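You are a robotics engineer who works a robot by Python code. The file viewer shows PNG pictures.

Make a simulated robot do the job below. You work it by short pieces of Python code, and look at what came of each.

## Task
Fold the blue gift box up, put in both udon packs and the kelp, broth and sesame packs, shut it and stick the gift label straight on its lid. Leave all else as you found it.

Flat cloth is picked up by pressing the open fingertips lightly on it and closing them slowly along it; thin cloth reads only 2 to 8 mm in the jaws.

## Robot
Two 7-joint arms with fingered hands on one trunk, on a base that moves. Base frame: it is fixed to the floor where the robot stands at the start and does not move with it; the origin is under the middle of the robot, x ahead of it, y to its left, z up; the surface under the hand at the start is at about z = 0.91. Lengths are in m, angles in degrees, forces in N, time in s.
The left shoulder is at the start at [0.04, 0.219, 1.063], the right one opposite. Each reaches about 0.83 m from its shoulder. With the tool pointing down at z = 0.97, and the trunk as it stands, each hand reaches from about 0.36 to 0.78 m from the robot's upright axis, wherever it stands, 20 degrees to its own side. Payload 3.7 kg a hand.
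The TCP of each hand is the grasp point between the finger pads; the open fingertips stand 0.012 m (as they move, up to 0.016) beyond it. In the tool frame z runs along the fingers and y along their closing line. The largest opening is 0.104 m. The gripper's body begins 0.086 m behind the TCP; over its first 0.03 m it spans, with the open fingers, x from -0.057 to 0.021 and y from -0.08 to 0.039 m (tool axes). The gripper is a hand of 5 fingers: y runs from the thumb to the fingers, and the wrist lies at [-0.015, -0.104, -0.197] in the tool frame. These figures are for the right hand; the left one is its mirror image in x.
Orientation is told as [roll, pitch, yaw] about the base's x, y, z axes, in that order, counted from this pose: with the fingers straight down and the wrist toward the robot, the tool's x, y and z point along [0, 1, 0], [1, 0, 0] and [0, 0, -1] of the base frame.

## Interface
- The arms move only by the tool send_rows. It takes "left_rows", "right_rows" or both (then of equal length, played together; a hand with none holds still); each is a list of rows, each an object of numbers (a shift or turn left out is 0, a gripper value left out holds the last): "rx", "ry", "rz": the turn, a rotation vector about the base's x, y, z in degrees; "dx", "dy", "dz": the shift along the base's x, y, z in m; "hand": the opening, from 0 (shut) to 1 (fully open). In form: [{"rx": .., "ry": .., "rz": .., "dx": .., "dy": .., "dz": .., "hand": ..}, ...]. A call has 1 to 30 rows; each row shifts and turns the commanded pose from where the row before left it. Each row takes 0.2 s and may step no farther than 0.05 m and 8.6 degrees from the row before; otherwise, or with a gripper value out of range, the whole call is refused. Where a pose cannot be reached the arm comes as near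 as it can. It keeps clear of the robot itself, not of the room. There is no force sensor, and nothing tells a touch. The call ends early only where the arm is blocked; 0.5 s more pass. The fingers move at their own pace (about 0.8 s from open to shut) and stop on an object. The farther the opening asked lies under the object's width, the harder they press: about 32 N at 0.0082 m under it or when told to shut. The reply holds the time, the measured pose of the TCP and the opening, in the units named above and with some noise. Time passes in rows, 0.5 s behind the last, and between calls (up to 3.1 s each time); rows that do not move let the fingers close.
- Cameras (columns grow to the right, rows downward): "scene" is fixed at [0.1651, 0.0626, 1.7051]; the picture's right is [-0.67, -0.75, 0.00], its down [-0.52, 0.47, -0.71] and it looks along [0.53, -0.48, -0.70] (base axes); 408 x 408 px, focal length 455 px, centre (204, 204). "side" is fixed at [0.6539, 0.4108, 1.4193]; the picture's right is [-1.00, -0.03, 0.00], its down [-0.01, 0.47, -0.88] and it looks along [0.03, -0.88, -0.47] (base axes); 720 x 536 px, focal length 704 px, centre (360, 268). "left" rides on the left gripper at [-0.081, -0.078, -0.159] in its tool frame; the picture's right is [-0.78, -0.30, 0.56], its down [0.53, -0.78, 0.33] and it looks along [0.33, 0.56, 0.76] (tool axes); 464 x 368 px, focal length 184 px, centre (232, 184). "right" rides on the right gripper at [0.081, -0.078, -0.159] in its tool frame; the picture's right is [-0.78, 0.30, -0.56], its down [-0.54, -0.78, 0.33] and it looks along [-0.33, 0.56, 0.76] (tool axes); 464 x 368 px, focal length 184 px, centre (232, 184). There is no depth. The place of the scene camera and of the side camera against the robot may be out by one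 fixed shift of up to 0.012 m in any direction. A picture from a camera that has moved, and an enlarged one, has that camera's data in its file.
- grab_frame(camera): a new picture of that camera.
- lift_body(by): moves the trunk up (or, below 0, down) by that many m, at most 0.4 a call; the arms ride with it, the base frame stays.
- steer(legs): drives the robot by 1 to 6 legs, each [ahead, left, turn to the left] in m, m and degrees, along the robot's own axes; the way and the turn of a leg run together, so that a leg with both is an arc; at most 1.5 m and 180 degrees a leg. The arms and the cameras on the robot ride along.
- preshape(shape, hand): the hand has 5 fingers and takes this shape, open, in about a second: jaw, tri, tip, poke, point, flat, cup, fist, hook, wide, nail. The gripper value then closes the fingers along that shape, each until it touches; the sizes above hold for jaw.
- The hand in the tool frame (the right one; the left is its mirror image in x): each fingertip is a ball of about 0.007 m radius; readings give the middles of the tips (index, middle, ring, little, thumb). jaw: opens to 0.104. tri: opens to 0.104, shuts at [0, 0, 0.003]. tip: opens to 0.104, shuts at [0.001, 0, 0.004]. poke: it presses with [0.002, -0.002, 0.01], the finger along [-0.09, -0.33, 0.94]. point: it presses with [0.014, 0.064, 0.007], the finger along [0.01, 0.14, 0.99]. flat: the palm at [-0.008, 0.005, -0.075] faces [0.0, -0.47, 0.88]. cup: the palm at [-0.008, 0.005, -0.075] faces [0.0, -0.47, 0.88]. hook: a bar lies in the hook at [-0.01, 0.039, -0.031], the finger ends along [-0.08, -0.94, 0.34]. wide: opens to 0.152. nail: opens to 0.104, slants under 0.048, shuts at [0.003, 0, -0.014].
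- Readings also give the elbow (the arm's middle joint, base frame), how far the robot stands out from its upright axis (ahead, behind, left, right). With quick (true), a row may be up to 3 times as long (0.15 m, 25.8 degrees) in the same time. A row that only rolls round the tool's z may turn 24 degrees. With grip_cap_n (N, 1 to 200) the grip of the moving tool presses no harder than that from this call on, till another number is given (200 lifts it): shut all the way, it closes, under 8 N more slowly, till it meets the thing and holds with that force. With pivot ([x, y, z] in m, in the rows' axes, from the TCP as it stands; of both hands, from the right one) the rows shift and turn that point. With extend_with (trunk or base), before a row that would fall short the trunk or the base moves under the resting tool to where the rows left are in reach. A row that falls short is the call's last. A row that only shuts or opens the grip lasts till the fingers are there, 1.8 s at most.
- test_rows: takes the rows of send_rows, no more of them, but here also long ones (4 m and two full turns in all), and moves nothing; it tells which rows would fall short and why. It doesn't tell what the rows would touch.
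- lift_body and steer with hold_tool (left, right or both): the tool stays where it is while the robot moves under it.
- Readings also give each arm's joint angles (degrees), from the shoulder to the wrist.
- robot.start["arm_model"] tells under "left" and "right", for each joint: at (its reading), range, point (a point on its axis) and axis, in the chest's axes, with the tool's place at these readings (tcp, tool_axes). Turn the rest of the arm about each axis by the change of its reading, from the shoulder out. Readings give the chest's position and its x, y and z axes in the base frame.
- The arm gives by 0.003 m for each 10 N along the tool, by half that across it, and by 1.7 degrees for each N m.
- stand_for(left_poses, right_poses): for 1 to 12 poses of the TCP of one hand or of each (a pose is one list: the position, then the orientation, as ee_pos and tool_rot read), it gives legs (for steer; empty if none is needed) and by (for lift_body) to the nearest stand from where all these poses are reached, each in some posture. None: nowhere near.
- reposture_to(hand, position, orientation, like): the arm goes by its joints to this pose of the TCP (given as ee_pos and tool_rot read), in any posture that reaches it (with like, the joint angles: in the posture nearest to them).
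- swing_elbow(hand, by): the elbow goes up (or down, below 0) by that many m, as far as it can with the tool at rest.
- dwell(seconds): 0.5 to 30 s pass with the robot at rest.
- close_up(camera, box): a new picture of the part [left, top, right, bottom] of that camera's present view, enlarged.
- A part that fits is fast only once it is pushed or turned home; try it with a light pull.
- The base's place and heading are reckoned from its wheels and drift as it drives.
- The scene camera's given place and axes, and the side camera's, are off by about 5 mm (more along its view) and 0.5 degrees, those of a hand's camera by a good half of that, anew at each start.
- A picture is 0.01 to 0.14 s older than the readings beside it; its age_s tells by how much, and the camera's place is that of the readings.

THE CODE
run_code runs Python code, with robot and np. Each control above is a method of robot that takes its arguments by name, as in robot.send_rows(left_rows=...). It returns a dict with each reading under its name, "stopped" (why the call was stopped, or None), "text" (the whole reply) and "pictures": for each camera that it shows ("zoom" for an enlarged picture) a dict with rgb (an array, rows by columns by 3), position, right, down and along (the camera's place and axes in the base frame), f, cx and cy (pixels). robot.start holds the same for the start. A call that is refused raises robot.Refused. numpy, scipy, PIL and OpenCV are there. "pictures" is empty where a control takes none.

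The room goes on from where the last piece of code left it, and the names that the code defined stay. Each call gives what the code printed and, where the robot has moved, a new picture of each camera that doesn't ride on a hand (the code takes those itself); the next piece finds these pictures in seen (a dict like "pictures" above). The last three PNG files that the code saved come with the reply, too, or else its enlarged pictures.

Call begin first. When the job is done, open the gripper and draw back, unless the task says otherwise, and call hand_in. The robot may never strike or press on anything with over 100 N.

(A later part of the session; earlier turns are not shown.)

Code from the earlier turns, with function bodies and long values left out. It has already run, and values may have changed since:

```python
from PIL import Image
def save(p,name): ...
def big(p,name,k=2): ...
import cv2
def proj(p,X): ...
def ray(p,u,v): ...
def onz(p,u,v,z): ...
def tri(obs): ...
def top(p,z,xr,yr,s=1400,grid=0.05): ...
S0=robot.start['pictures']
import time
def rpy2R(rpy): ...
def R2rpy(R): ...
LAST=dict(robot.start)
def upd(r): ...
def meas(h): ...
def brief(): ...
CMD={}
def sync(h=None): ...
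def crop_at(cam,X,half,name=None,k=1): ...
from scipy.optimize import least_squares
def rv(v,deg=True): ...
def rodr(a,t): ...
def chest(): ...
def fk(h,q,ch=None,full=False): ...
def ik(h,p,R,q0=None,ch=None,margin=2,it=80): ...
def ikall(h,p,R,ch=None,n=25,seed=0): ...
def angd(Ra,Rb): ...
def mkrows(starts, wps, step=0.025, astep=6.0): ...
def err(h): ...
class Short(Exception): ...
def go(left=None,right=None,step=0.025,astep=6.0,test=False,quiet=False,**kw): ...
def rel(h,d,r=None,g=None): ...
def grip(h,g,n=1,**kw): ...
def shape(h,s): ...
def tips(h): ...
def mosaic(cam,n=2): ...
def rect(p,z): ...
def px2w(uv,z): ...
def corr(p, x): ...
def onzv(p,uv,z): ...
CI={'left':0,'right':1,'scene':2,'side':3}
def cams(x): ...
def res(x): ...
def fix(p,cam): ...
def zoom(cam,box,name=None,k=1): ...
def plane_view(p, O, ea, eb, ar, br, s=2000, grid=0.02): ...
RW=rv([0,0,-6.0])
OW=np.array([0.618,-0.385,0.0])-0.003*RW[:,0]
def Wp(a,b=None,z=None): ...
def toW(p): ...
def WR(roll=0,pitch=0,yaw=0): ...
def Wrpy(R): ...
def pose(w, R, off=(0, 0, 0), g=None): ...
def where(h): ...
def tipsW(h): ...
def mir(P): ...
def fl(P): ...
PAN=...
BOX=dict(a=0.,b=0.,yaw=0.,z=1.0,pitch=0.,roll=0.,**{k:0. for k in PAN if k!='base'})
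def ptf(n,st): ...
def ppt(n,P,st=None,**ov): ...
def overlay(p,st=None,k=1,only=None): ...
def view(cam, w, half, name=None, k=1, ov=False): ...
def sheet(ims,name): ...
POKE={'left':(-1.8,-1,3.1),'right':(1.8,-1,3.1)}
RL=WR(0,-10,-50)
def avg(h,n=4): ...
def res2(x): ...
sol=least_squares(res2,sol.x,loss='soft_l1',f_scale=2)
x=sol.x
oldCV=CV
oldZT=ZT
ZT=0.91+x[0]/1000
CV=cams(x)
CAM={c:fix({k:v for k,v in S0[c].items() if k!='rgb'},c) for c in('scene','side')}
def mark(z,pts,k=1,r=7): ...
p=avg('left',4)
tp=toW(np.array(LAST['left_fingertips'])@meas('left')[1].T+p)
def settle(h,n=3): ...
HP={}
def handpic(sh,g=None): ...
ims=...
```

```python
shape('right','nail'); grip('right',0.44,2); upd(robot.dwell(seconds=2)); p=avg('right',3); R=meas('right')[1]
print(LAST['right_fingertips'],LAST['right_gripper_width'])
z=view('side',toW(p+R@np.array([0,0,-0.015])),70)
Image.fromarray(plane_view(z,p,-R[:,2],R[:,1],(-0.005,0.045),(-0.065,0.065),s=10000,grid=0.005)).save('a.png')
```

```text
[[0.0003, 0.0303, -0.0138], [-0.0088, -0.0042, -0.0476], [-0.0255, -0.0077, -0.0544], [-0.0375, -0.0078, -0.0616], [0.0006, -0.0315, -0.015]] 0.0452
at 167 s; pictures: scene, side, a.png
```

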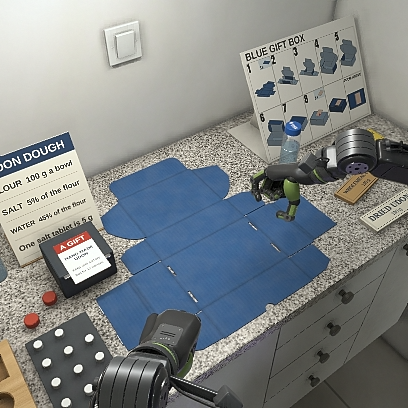

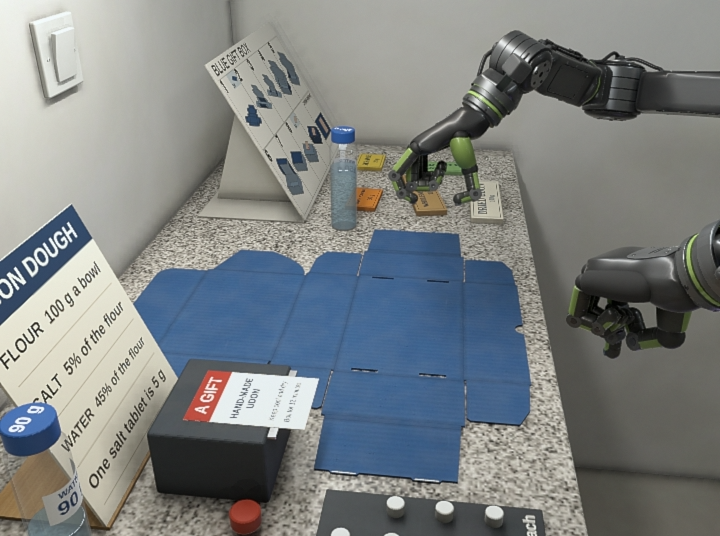

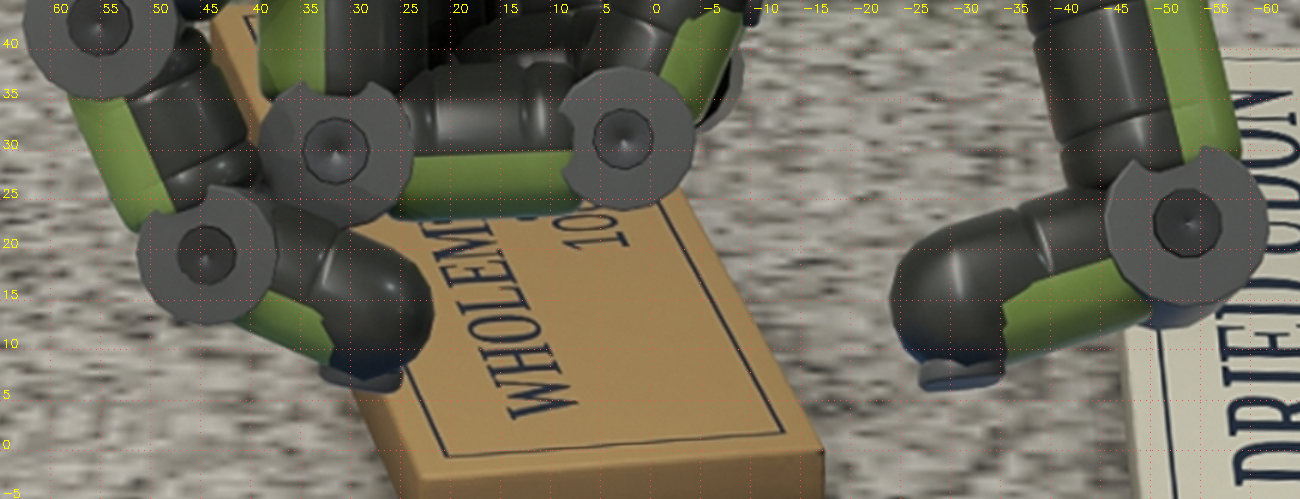

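```python
settle('right')
TN={'right':(0.6,-27,-6),'left':(-0.6,-27,-6)}
RR=WR(0,-4,85)
go(right=[pose([-20,-250,120],WR(0,-4,45),TN['right']),pose([-5,-292,30],RR,TN['right'])],test=True)
go(right=[pose([-20,-250,120],WR(0,-4,45),TN['right']),pose([-5,-292,30],RR,TN['right'])])
settle('left')
go(left=[pose([0,70,60],RL,POKE['left']),pose([0,70,20],RL,POKE['left'])])
settle('left');settle('right')
go(left=pose([0,70,6.5],RL,POKE['left']),right=pose([-5,-292,6],RR,TN['right']),step=0.006)
where('left');where('right')
sheet([view('scene',[0,-280,10],60)['im'],view('right',[0,-280,5],50)['im']],'a.png')
```

```text
every row is in reach
right fingertips at the last pose, as now bent (base frame): [[0.589, -0.62, 0.952], [0.591, -0.657, 0.982], [0.607, -0.664, 0.99], [0.618, -0.668, 0.996], [0.577, -0.68, 0.948]]
right [ 0.5857 -0.648   0.9348] [0.4, -4.0, 79.0] err [ 0.4 -0.2 -1.9] [0.1 0.4 0. ] w 0.0452
left [ 0.6242 -0.317   0.9314] [-0.1, -10.1, -55.9] err [ 0.1 -2.6 -2.6] [-0.1  0.   0.1] w 0.0001
left [ 0.6259 -0.3134  0.9244] [-0.1, -10.4, -56.0] err [1.8 1.  3.9] [-0.4 -0.1 -0. ] w 0.0001
right [ 0.5858 -0.6461  0.9133] [0.0, -4.1, 79.1] err [0.5 1.7 0.6] [ 0.1 -0.   0.1] w 0.0452
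left W [ 3.4 72.  13.6] [ -0.1 -10.4 -50. ] err [1.7 1.2 3.9] [-0.4 -0.1 -0. ] q [70.6, 33.4, -71.2, 81.5, 77.7, -47.8, -6.5] w 0.0001
right W [  -1.7 -263.     2.5] [-0.  -4.1 85.1] err [0.3 1.7 0.6] [ 0.1 -0.   0.1] q [74.9, 31.4, -59.8, 36.2, 105.5, -88.0, -84.7] w 0.0452
at 183 s; pictures: scene, side, a.png
```

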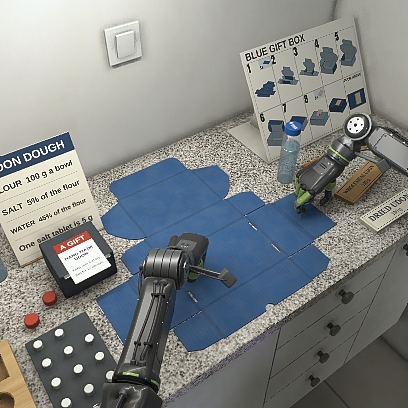

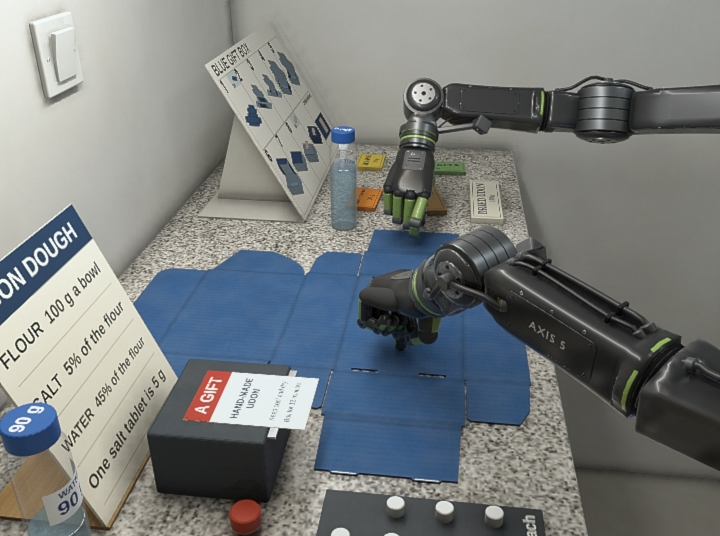

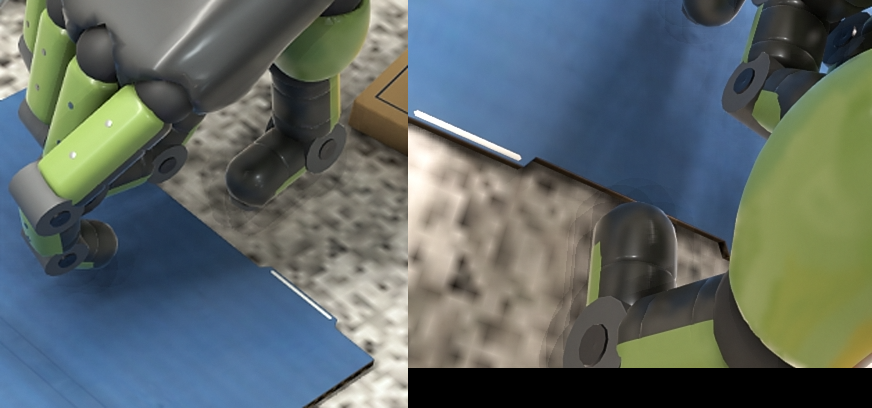

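```python
for z in (2,0,-1.5):
    go(right=pose([-5,-292,z],RR,TN['right']),quiet=True); print(z,np.round((avg('right',3)-CMD['right'][0])*1000,1),LAST['right_fingertips'][4])
ims=[]
for b in (-283,-279,-275):
    go(right=pose([-5,b,-1.5],RR,TN['right']),step=0.003,quiet=True); print(b,np.round(RW.T@(avg('right',2)-CMD['right'][0])*1000,1),LAST['right_fingertips'][4])
    ims.append(view('right',[-5,-280,5],30)['im'])
sheet(ims,'a.png')
sheet([view('scene',[0,-280,10],60)['im'],view('side',[0,-250,10],100)['im']],'b.png')
```

```text
2 [ 0.6  1.7 -1. ] [0.0006, -0.0315, -0.015]
0 [ 1.2  1.1 -0.5] [0.0006, -0.0315, -0.015]
-1.5 [1.4 2.2 1.2] [0.0006, -0.0315, -0.015]
-283 [0.7 0.3 0.5] [0.0006, -0.0312, -0.0152]
-279 [0.1 1.9 0.7] [0.001, -0.0304, -0.0146]
-275 [ 0.8 -0.6  0.3] [0.0009, -0.0307, -0.0148]
at 195 s; pictures: scene, side, a.png, b.png
```

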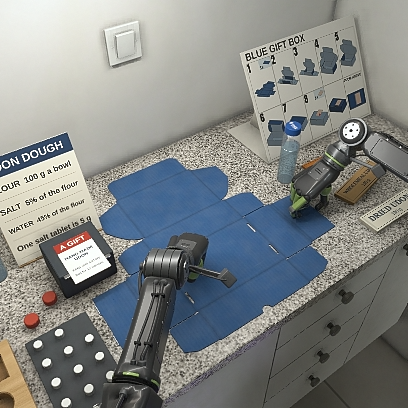

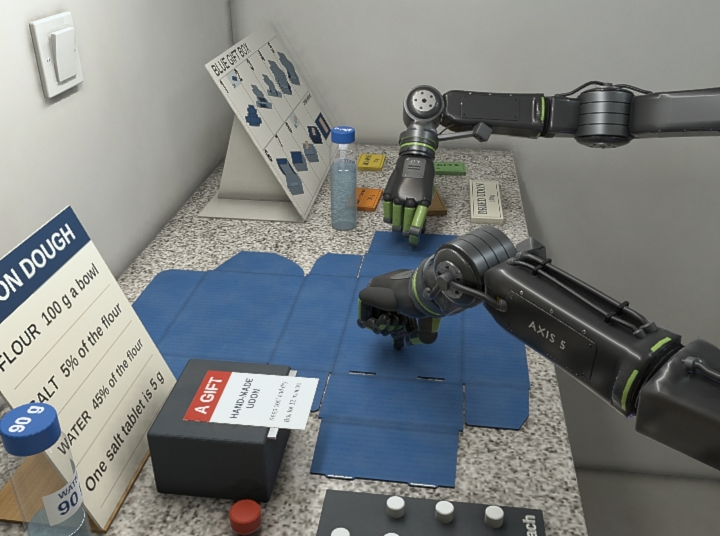

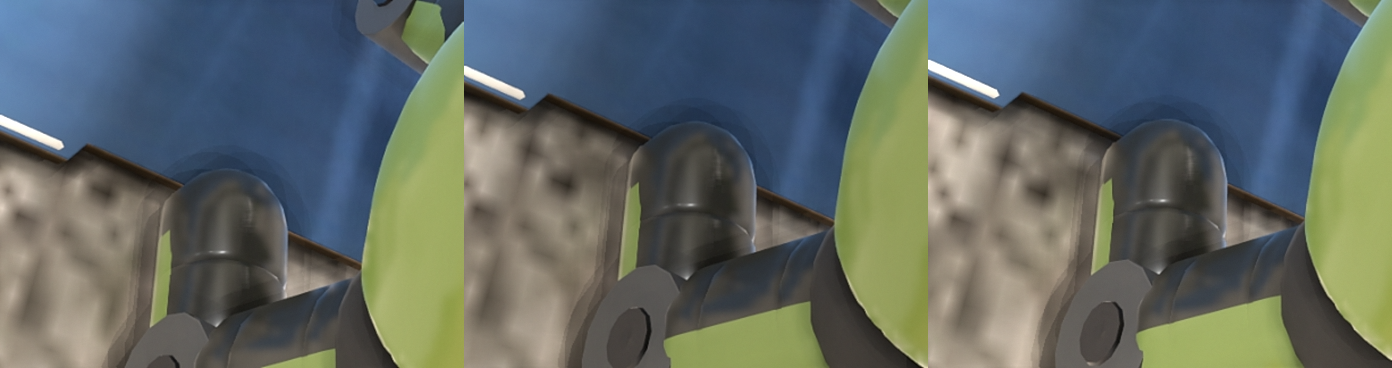

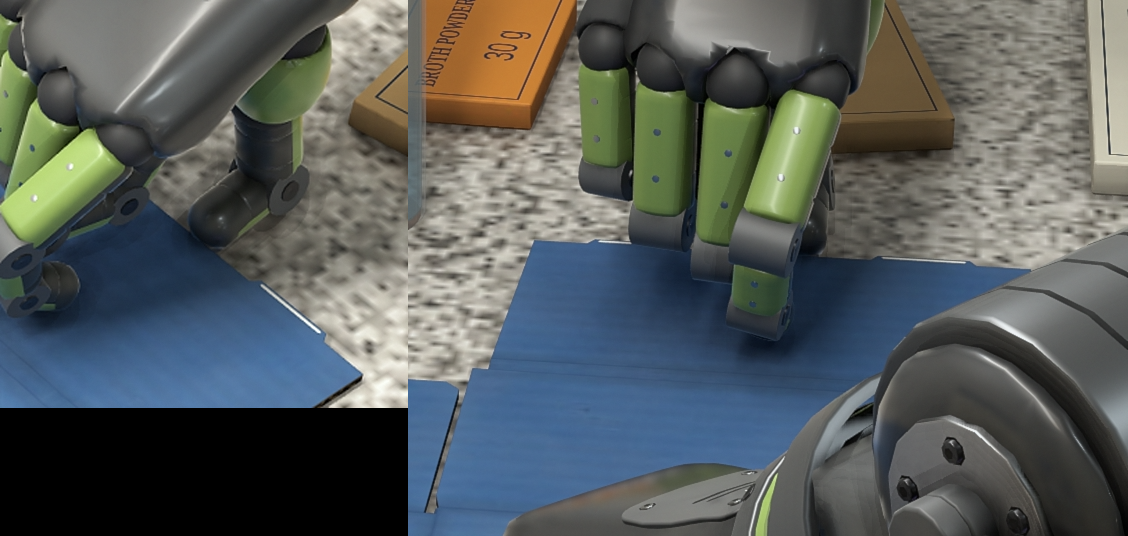

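```python
where('left');print(LAST['left_fingertips'][0])
ims=[]
for b,z in ((-274,3),(-273,8),(-271,16)):
    go(right=pose([-5,b,z],RR,TN['right']),step=0.003,quiet=True); print(b,np.round(RW.T@(avg('right',1)-CMD['right'][0])*1000,1),LAST['right_fingertips'][4])
    ims.append(view('right',[-5,-275,5],40)['im'])
sheet(ims,'a.png')
sheet([view('scene',[0,-250,10],100,ov=True)['im'],view('side',[0,70,10],60)['im']],'b.png')
```

```text
left W [ 2.9 72.  11.4] [  0.  -10.5 -49.9] err [1.2 1.1 1.7] [-0.4 -0.3  0.1] q [70.6, 33.4, -71.2, 81.5, 77.6, -47.7, -6.5] w 0.0001
[-0.0025, 0.0034, 0.0036]
-274 [1.7 1.  0.7] [0.0009, -0.0307, -0.0148]
-273 [ 0.4  0.9 -0.7] [0.0015, -0.0308, -0.0158]
-271 [2.  1.8 0.5] [0.0008, -0.0306, -0.0151]
at 200 s; pictures: scene, side, a.png, b.png
```

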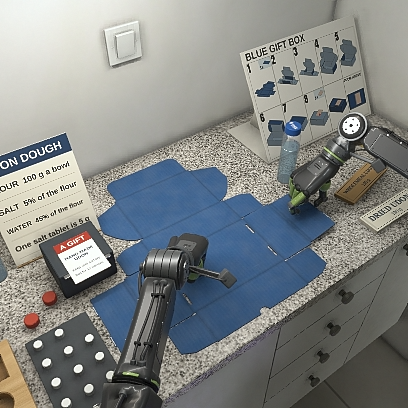

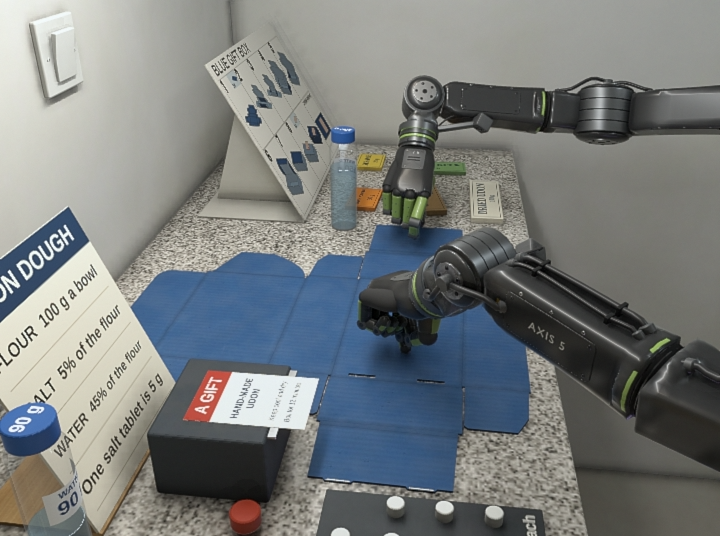

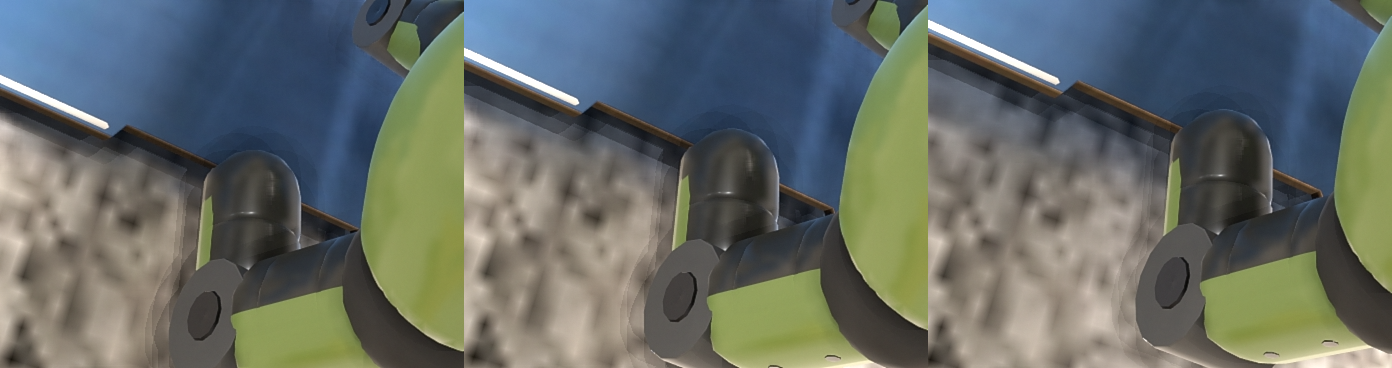

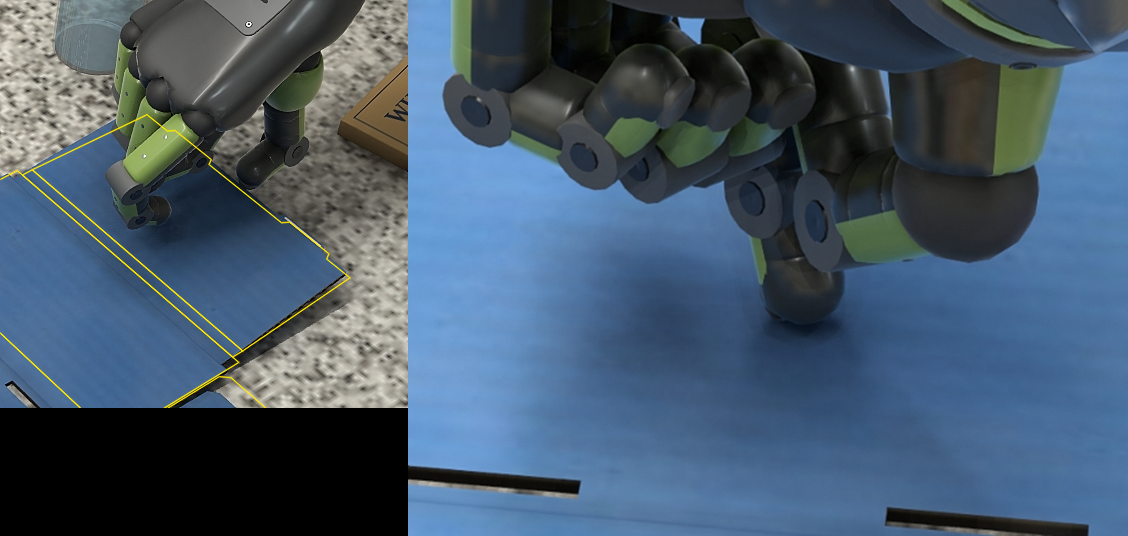

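```python
lib3=r'''
from scipy.optimize import minimize
from matplotlib.path import Path as MPath
'''
try: exec(lib3)
except Exception as e: print(e)
lib3=r'''
from scipy.optimize import minimize
def bluemask(rgb):
    f=np.asarray(rgb).astype(np.float32); r,g,b=f[...,0],f[...,1],f[...,2]
    return np.clip(((b-r)/(b+r+20)-0.12)/0.10,0,1)*np.clip((b-g)/6,0,1)
def prep(p):
    rgb=np.asarray(p['rgb']).astype(np.float32); m=bluemask(rgb); L=np.log(rgb[...,2]+15)
    m=cv2.GaussianBlur(m,(0,0),0.7)
    mi=cv2.erode((m>0.6).astype(np.uint8),np.ones((3,3),np.uint8)).astype(np.float32)
    p['G']={}
    Lx=cv2.Sobel(L,cv2.CV_32F,1,0)/8*mi; Ly=cv2.Sobel(L,cv2.CV_32F,0,1)/8*mi
    mx=cv2.Sobel(m,cv2.CV_32F,1,0)/8; my=cv2.Sobel(m,cv2.CV_32F,0,1)/8
    gx=np.stack([mx*2.5,Lx*12],-1); gy=np.stack([my*2.5,Ly*12],-1)
    xx=(gx*gx).sum(-1);yy=(gy*gy).sum(-1);xy=(gx*gy).sum(-1); n=xx+yy; s=1/(n+0.25)
    T=np.stack([(xx-yy)*s,2*xy*s,n*s],-1).astype(np.float32)
    for sg in (1.0,2.5,6.0): p['G'][sg]=cv2.GaussianBlur(T,(0,0),sg)*sg
    return p
def samples(n,ds=5.0):
    P=np.array(PAN[n][3],float); Q=np.roll(P,-1,0); S=[];D=[];Wt=[]
    for a,b in zip(P,Q):
        L=np.linalg.norm(b-a); k=max(1,int(L/ds)); t=(np.arange(k)+.5)/k
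        S.append(a+np.outer(t,b-a)); D.append(np.tile((b-a)/L,(k,1)))
    return np.vstack(S),np.vstack(D)
SMP={n:samples(n) for n in PAN}
def inpoly(P,X):
    P=np.asarray(P,float);Q=np.roll(P,-1,0); x=X[:,0,None];y=X[:,1,None]
    c=((P[:,1]>y)!=(Q[:,1]>y))&(x<(Q[:,0]-P[:,0])*(y-P[:,1])/(Q[:,1]-P[:,1]+1e-12)+P[:,0])
    return c.sum(1)%2==1
def alltf(st):
    T={}
    for n in PAN:
        if n=='base': T[n]=ptf(n,st); continue
        par,hp,o,_=PAN[n]; R,t=T[par]; Ri=rodr(np.array([o[1],-o[0],0.]),np.radians(st[n])); hp=np.array([hp[0],hp[1],0.])
        T[n]=(R@Ri,t+R@(hp-Ri@hp))
    return T
def edgepts(st):
    T=alltf(st); X=np.vstack([SMP[n][0]@T[n][0][:,:2].T+T[n][1] for n in PAN]); D=np.vstack([SMP[n][1]@T[n][0][:,:2].T for n in PAN])
    return T,X,D
def visible(T,X,C):
    vis=np.ones(len(X),bool); d=C-X; L=np.linalg.norm(d,axis=1); d=d/L[:,None]
    for n in PAN:
        R,t=T[n]; nn=R[:,2]; den=d@nn; h=(t-X)@nn; s=h/np.where(np.abs(den)<1e-6,1e-6,den)
        ok=(s>2.5)&(np.abs(h)>0.3)&(s<L)&vis
        if ok.any():
            Y=(X[ok]+d[ok]*s[ok,None]-t)@R; ix=np.where(ok)[0]; vis[ix[inpoly(PAN[n][3],Y)]]=False
    return vis
def score(st,pics,sg,vis=None):
    T,X,D=edgepts(st); tot=0
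    for i,p in enumerate(pics):
        v=vis[i] if vis is not None else visible(T,X,toW(p['position']))
        A=Wp(X[v]); ok=(A-p['position'])@p['along']>0.02
        u=proj(p,A[ok]); d=proj(p,Wp(X[v]+D[v])[ok])-u; l=np.linalg.norm(d,axis=1)+1e-9; d/=l[:,None]
        if len(u)==0: continue
        g=cv2.remap(p['G'][sg],(u[:,0:1]-.5).astype(np.float32),(u[:,1:2]-.5).astype(np.float32),cv2.INTER_LINEAR)[:,0]
        c2=d[:,1]**2-d[:,0]**2; s2=-2*d[:,0]*d[:,1]
        tot+=(np.maximum(g[:,0]*c2+g[:,1]*s2-0.3*g[:,2],0)*np.minimum(l,1.5)).sum()
    return tot
def shots(cams=('scene','side','left','right'),c=None,half=330):
    out=[]
    for cam in cams:
        if cam in CAM:
            z=view(cam,c if c is not None else [BOX['a']+50,BOX['b'],40],half)
            if cam=='scene':
                z['rgb']=cv2.resize(np.asarray(z['rgb']).astype(np.uint8),None,fx=1.5,fy=1.5,interpolation=cv2.INTER_CUBIC); z['f']*=1.5;z['cx']*=1.5;z['cy']*=1.5
        else:
            z=fix(robot.grab_frame(camera=cam)['pictures'][cam],cam)
            z['rgb']=cv2.resize(np.asarray(z['rgb']).astype(np.uint8),None,fx=1.5,fy=1.5,interpolation=cv2.INTER_CUBIC); z['f']*=1.5;z['cx']*=1.5;z['cy']*=1.5
        out.append(prep(z))
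    return out
def fit(keys,scan={},pics=None,name='a.png',show=True,**init):
    global PICS
    PICS=pics=pics or shots(); st=dict(BOX,**init)
    for k,(lo,hi) in scan.items():
        vals=np.arange(lo,hi+.01,2.0 if k!='yaw' else 1.0); sc=[score(dict(st,**{k:v}),pics,2.5) for v in vals]; st[k]=float(vals[int(np.argmax(sc))])
    sca=np.array([{'yaw':0.3,'pitch':0.5,'roll':0.5}.get(k,1.0) for k in keys])
    for sg in (6.0,2.5,1.0):
        if not keys: break
        if sg==6.0 and not any(k in keys for k in('a','b','yaw')): continue
        ks=[k for k in keys if sg<6 or k in('a','b','yaw')]; sc_=np.array([sca[keys.index(k)] for k in ks])
        T,X,D=edgepts(st); vis=[visible(T,X,toW(p['position'])) for p in pics]; x0=np.array([st[k] for k in ks])
        f=lambda x:-score(dict(st,**dict(zip(ks,x0+x*sc_))),pics,sg,vis)+0.002*(x@x)
        r=minimize(f,np.zeros(len(ks)),method='L-BFGS-B',bounds=[(-4*sg,4*sg)]*len(ks),options=dict(eps=0.3,maxiter=25))
        st.update(zip(ks,map(float,x0+r.x*sc_)))
    BOX.update(st); print('BOX',{k:round(v,1) for k,v in BOX.items() if k in keys or k in scan or abs(v)>1.01})
    if show: showfit(pics,name)
def vover(p,st=None):
    im=np.ascontiguousarray(np.asarray(p['rgb']).astype(np.uint8)).copy(); T,X,D=edgepts(st or BOX); v=visible(T,X,toW(p['position']))
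    A=Wp(X[v]); A=A[(A-p['position'])@p['along']>0.02]
    for u in proj(p,A)-.5:
        if abs(u[0])<3000 and abs(u[1])<3000: cv2.circle(im,(int(u[0]*16),int(u[1]*16)),12,(255,230,0),-1,cv2.LINE_AA,4)
    return im
def showfit(pics,name='a.png'):
    ims=[vover(p) for p in pics]; ims=[cv2.resize(i,(int(i.shape[1]*536/i.shape[0]),536),interpolation=cv2.INTER_AREA) for i in ims]
    rows=[np.hstack(ims[i:i+2]) for i in range(0,len(ims),2)]; W=max(r.shape[1] for r in rows)
    Image.fromarray(np.vstack([np.pad(r,((0,0),(0,W-r.shape[1]),(0,0))) for r in rows])).save(name)
'''
open('lib3.py','w').write(lib3); exec(lib3)
t0=time.time(); fit(['a','b','yaw','R','IR','L'],b=11,R=5); print(time.time()-t0)
view('left',[230,185,5],70,'b.png')
```

```text
No module named 'matplotlib'
BOX {'a': -0.1, 'b': 10.8, 'yaw': -0.9, 'L': -0.3, 'R': 1.9, 'IR': 7.2}
7.831210374832153
at 200 s; pictures: a.png, b.png
```

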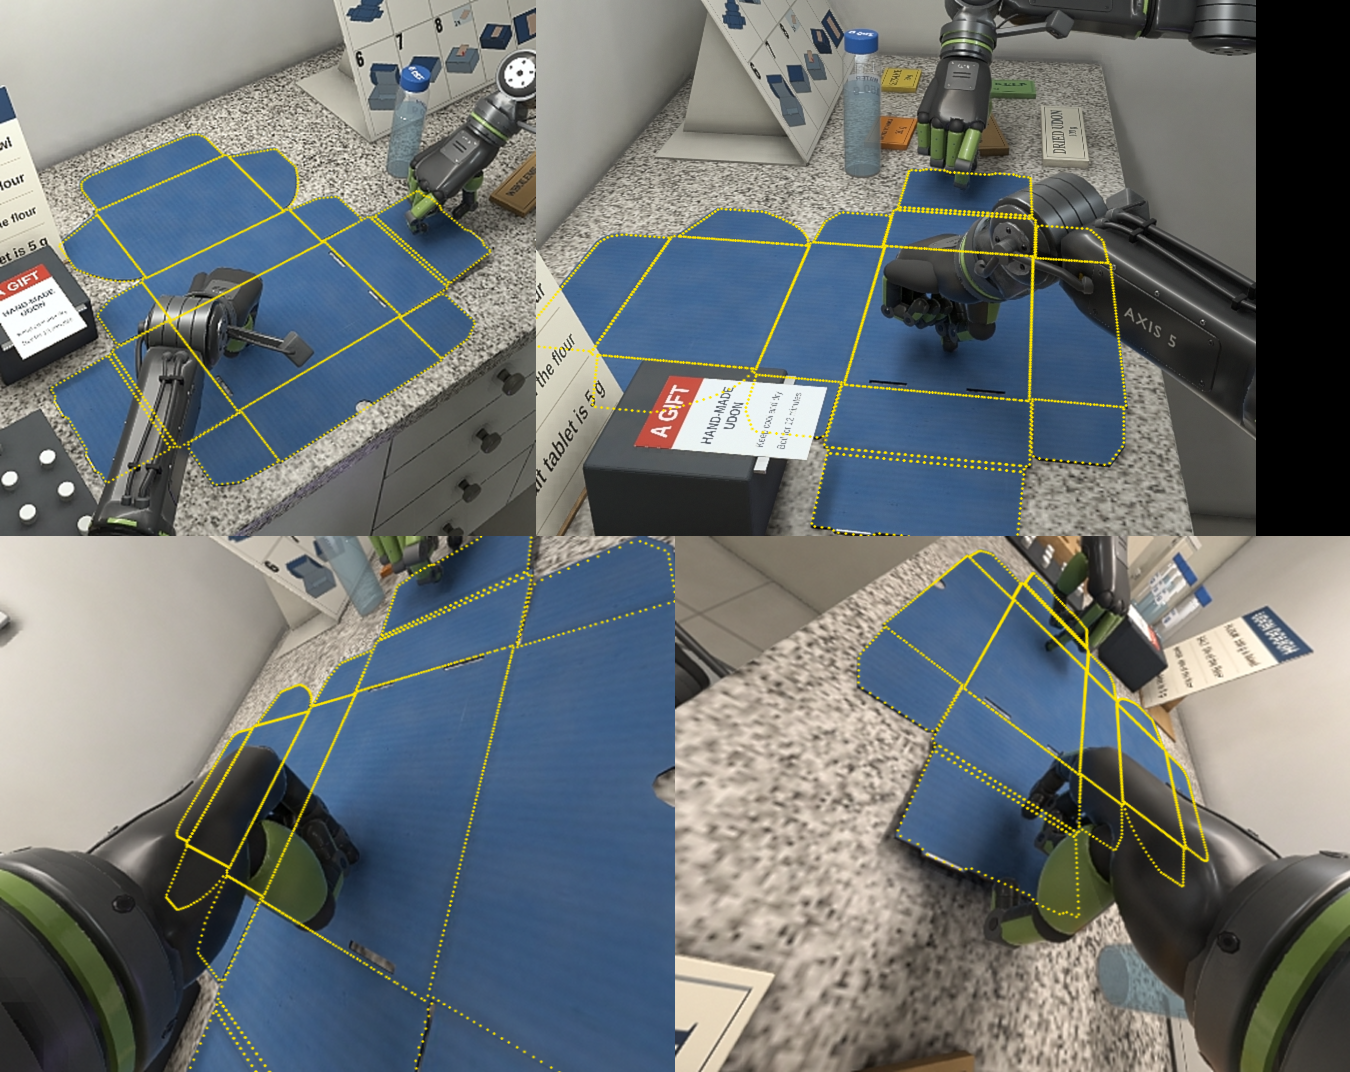

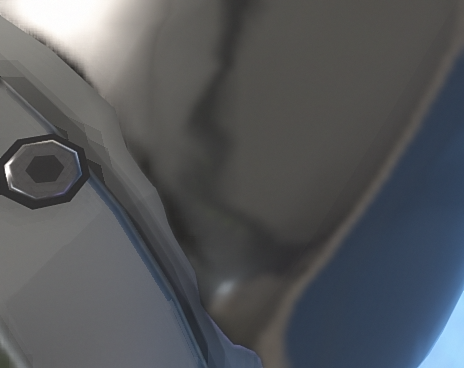

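```python
print(ppt('IR',[0,-279]), toW(meas('right')[0]+meas('right')[1]@np.array(TN['right'])/1000))
for R_,I_ in((6,12),(12,18),(20,22),(30,25)): print(R_,I_,ppt('IR',[0,-279],R=R_,IR=I_))
go(right=[pose([-5,-267,28],RR,TN['right']),pose([-5,-262,40],RR,TN['right']),pose([-5,-254,55],RR,TN['right'])],step=0.005)
fit(['b','R','IR'],scan={'R':(0,30),'IR':(0,40)},R=10,IR=15,show=False)
sheet([view('scene',[0,-220,40],100,ov=True)['im'],view('right',[-5,-255,50],50)['im']],'a.png')
```

```text
[  -4.65892957 -267.1416138    15.76014909] [  -2.94070324 -269.25083104   16.45463037]
6 12 [  -4.60771776 -264.00718237   33.00892972]
12 18 [  -4.48093245 -256.2472567    56.06853787]
20 22 [  -4.27729263 -243.78343099   80.08549759]
30 25 [  -3.96784233 -224.84344977  104.68640332]
right [ 0.5902 -0.6093  0.962 ] [0.1, -4.1, 79.1] err [0.9 0.7 0.3] [0.1 0.1 0.1] w 0.0451
BOX {'b': 11.1, 'R': -0.3, 'IR': 2.7}
at 202 s; pictures: scene, side, a.png
```

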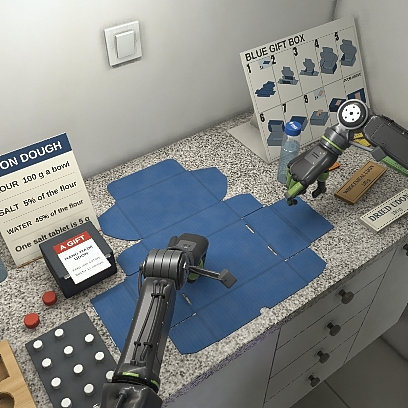

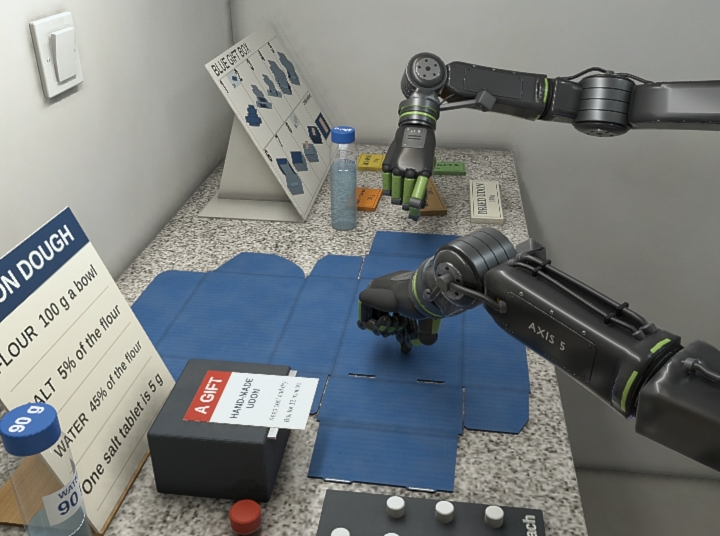

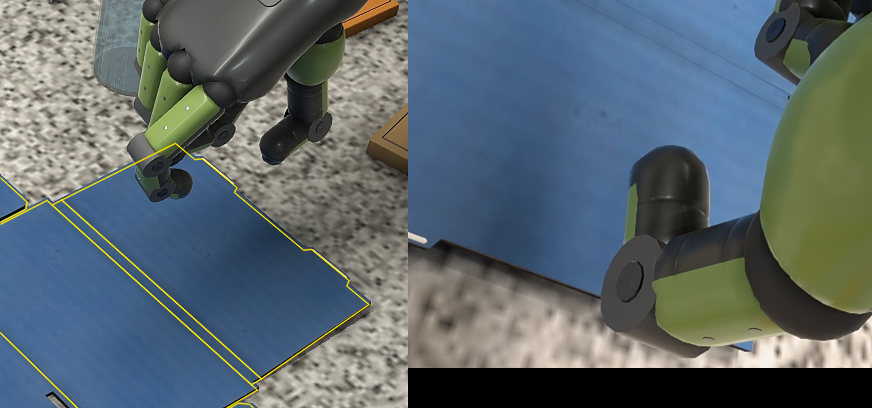

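```python
go(right=pose([-60,-320,110],WR(0,-4,70),TN['right']),left=pose([0,70,45],RL,POKE['left']))
shape('left','jaw'); grip('left',0.5,2); upd(robot.dwell(seconds=1.5)); print(LAST['left_fingertips'])
HOLD=(0,0,4)
RH=WR(0,0,-50)
go(left=pose([10,40,25],RH,HOLD)); settle('left',4)
go(left=pose([10,40,11],RH,HOLD),step=0.005)
for z in (9,7,5.5):
    go(left=pose([10,40,z],RH,HOLD),quiet=True); print(z,np.round(RW.T@(avg('left',3)-CMD['left'][0])*1000,1),err('left')[1],np.round(np.array(LAST['left_fingertips'])*1000).tolist())
view('side',[10,40,30],80,'a.png')
```

```text
left [ 0.6257 -0.3138  0.9593] [-0.1, -10.2, -55.9] err [1.6 0.6 0.3] [-0.2 -0.   0.1] w 0.0001
right [ 0.5358 -0.6729  1.0162] [-0.2, -3.9, 64.3] err [ 1.4 -0.6 -0.5] [-0.2 -0.1  0.3] w 0.0451
[[-0.0056, 0.0329, 0.0038], [0.0106, 0.0337, 0.0031], [0.0268, 0.0332, 0.0011], [0.0425, 0.0354, -0.0117], [0.0002, -0.0328, 0.0033]]
left [ 0.6293 -0.3453  0.9388] [0.1, 0.0, -56.0] err [ 0.2  0.7 -1. ] [ 0.1 -0.1 -0. ] w 0.0519
left [ 0.6302 -0.3452  0.9268] [0.2, -0.1, -56.1] err [1.1 0.8 1. ] [ 0.  -0.2 -0.1] w 0.0519
9 [-0.4 -0.3  1.2] [-0.3  0.1 -0. ] [[-6.0, 33.0, 4.0], [11.0, 34.0, 3.0], [27.0, 33.0, 1.0], [42.0, 35.0, -12.0], [0.0, -33.0, 3.0]]
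7 [ 0.9 -0.1  2.8] [-0.3  0.1 -0. ] [[-6.0, 33.0, 4.0], [11.0, 34.0, 3.0], [27.0, 33.0, 1.0], [42.0, 35.0, -12.0], [-0.0, -35.0, 2.0]]
5.5 [1.7 0.5 4.1] [-0.3  0.2 -0. ] [[-6.0, 33.0, 4.0], [11.0, 34.0, 3.0], [27.0, 33.0, 1.0], [42.0, 35.0, -12.0], [-0.0, -34.0, 2.0]]
at 218 s; pictures: scene, side, a.png
```

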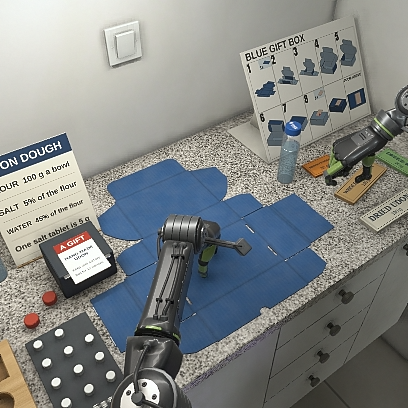

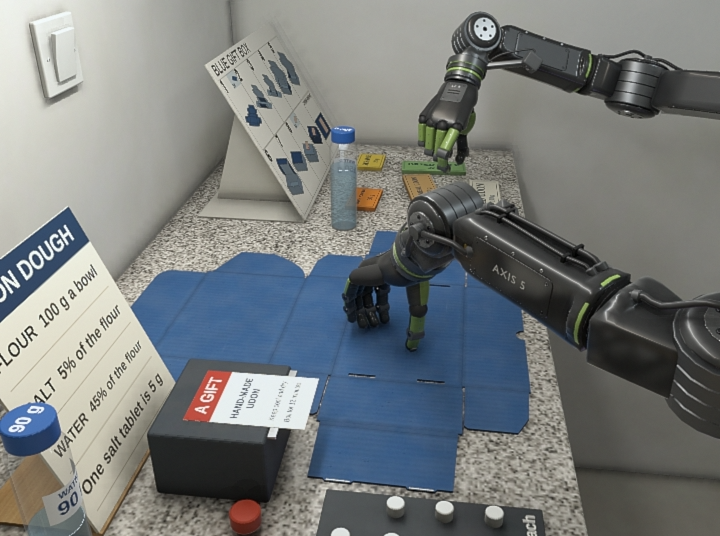

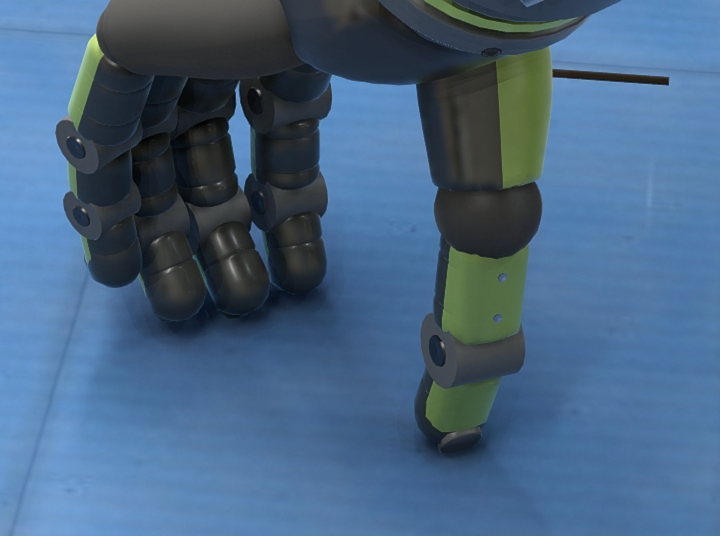

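```python
go(left=pose([10,40,7.5],RH,HOLD),quiet=True)
go(left=[pose([5,20,7.5],RH,HOLD),pose([-25,10,7.5],RH,HOLD)],step=0.005)
print(np.round(np.array(LAST['left_fingertips'])*1000).tolist())
fit(['a','b','yaw','IR'],scan={'a':(-40,0),'b':(-25,12)},a=-30,b=-15)
```

```text
left [ 0.5911 -0.3727  0.9248] [-0.3, 0.0, -56.0] err [-0.1 -0.6  2.5] [-0.2  0.2  0. ] w 0.0529
[[-6.0, 33.0, 4.0], [11.0, 34.0, 3.0], [27.0, 33.0, 1.0], [42.0, 35.0, -12.0], [-1.0, -33.0, 3.0]]
BOX {'a': -0.5, 'b': 10.4, 'yaw': -1.0, 'IR': 2.2}
at 221 s; pictures: scene, side, a.png
```

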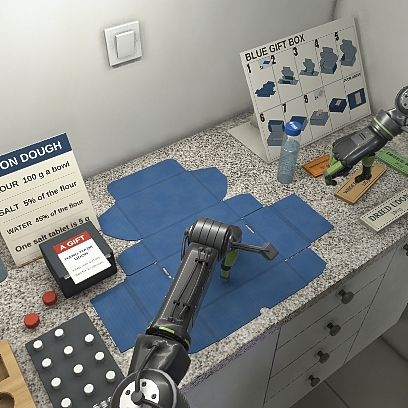

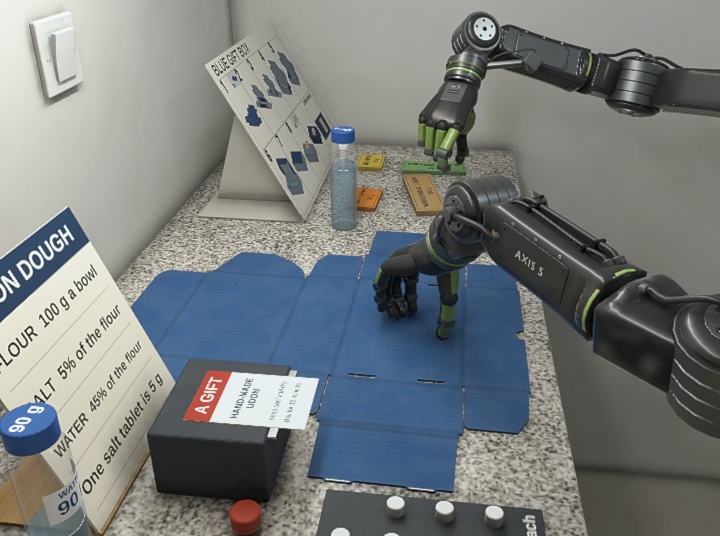

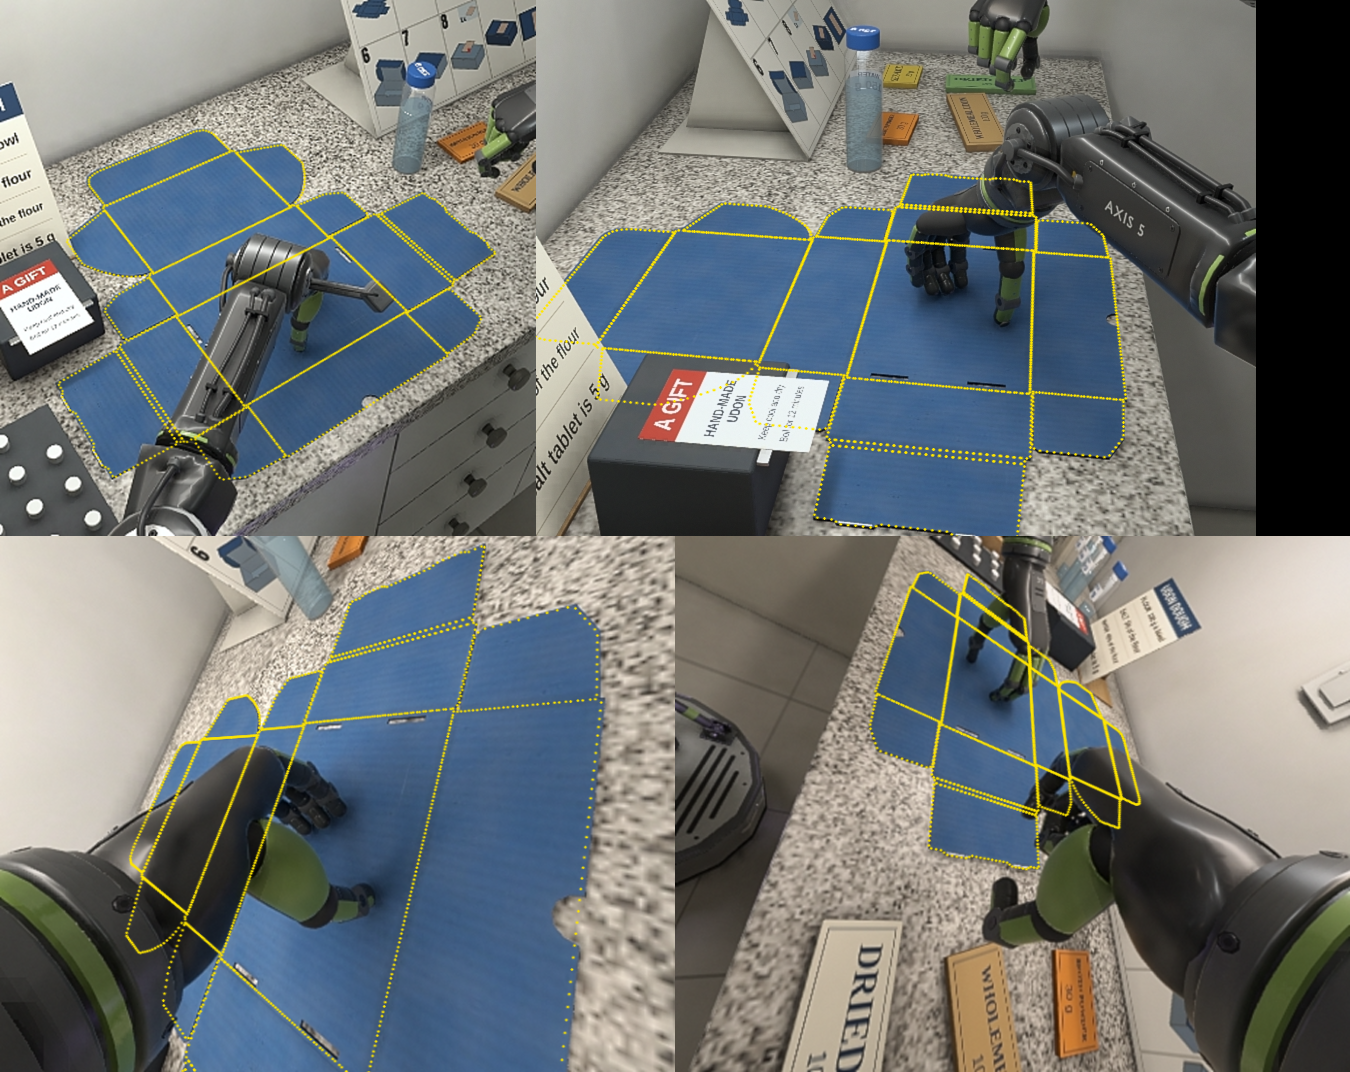

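```python
go(left=pose([-25,10,60],RH,HOLD),quiet=True)
shape('left','flat'); upd(robot.dwell(seconds=2)); print(LAST['left_fingertips'])
FLAT={'left':(11,106,-19),'right':(-11,106,-19)}
RF=WR(0,20,-50)
go(left=[pose([30,20,70],RF,FLAT['left']),pose([20,20,20],RF,FLAT['left'])]); settle('left')
go(left=pose([20,20,12],RF,FLAT['left']),quiet=True)
for z in (8,4,0,-4):
    go(left=pose([20,20,z],RF,FLAT['left']),quiet=True); print(z,np.round(RW.T@(avg('left',3)-CMD['left'][0])*1000,1),err('left')[1],np.round(tipsW('left')).tolist())
view('side',[10,40,30],100,'a.png'); where('left')
```

```text
[[-0.0113, 0.0963, -0.0244], [0.0115, 0.1068, -0.0183], [0.0337, 0.0982, -0.024], [0.0548, 0.0749, -0.0368], [-0.0399, 0.0557, -0.0471]]
left [ 0.5707 -0.2864  0.9499] [-0.3, 20.1, -56.0] err [ 2.2 -1.3  0.7] [-0.1  0.3  0.1] w 0.0003
8 [-0.7  0.1 -1.5] [-0.2  0.1  0.1] [[-2.0, 11.0, 15.0], [19.0, 20.0, 8.0], [33.0, 39.0, 13.0], [38.0, 66.0, 33.0], [-44.0, 16.0, 50.0]]
4 [-0.7  0.8  1. ] [-0.7 -0.4  0. ] [[-2.0, 11.0, 14.0], [20.0, 20.0, 6.0], [33.0, 39.0, 13.0], [38.0, 66.0, 32.0], [-44.0, 16.0, 49.0]]
0 [0.7 0.5 3.8] [-1.3 -0.9 -0.1] [[-1.0, 12.0, 15.0], [21.0, 20.0, 7.0], [35.0, 39.0, 14.0], [39.0, 67.0, 33.0], [-43.0, 17.0, 49.0]]
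-4 [-0.4  0.4  6.4] [-1.9 -1.4 -0. ] [[-2.0, 11.0, 15.0], [20.0, 19.0, 8.0], [34.0, 39.0, 14.0], [38.0, 66.0, 33.0], [-44.0, 17.0, 49.0]]
left W [-57.   94.5  20.9] [  0.1  17.6 -50. ] err [-0.3  0.4  6.5] [-1.9 -1.4 -0. ] q [81.5, 27.2, -78.9, 79.0, 80.7, -76.2, 1.1] w 0.0003
at 238 s; pictures: scene, side, a.png
```

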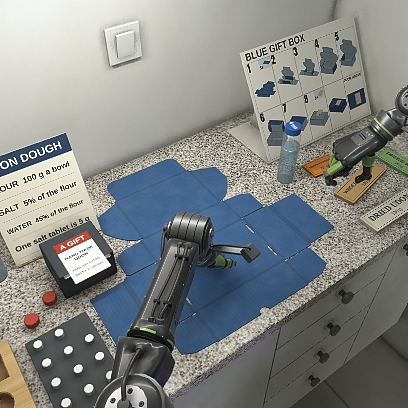

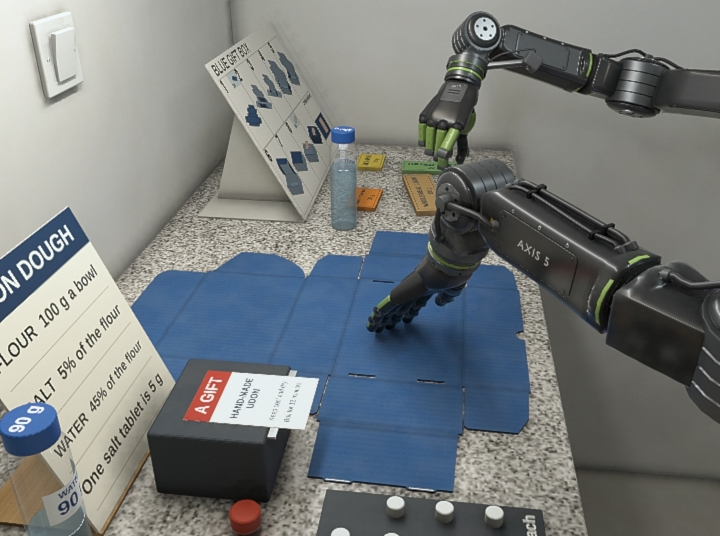

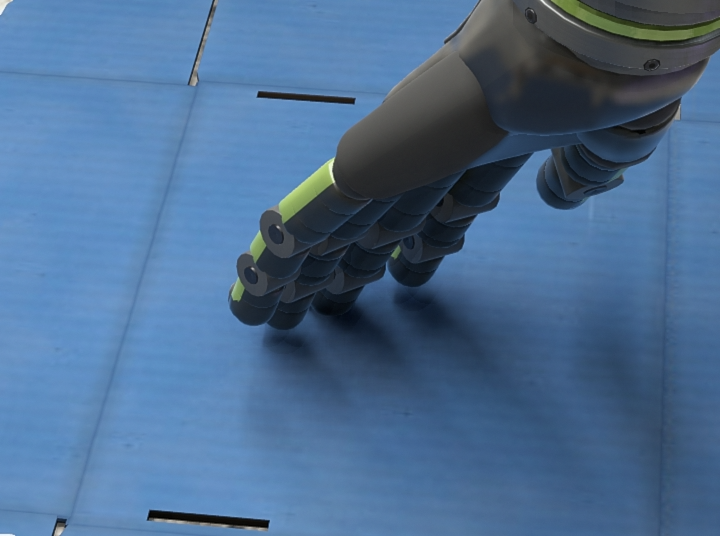

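```python
go(left=pose([20,20,2.5],RF,FLAT['left']),quiet=True)
go(left=[pose([15,0,2.5],RF,FLAT['left']),pose([-15,-10,2.5],RF,FLAT['left'])],step=0.005)
fit(['a','b','yaw','IR'],scan={'a':(-40,0),'b':(-25,12)},a=-30,b=-15,show=False); showfit(PICS[:2])
```

```text
left [ 0.5326 -0.3114  0.9334] [0.4, 18.6, -55.3] err [ 2.  -0.2  1.7] [-0.9 -1.1  0.6] w 0.0003
BOX {'a': -0.1, 'b': 11.2, 'yaw': -0.9, 'IR': 2.4}
at 242 s; pictures: scene, side, a.png
```

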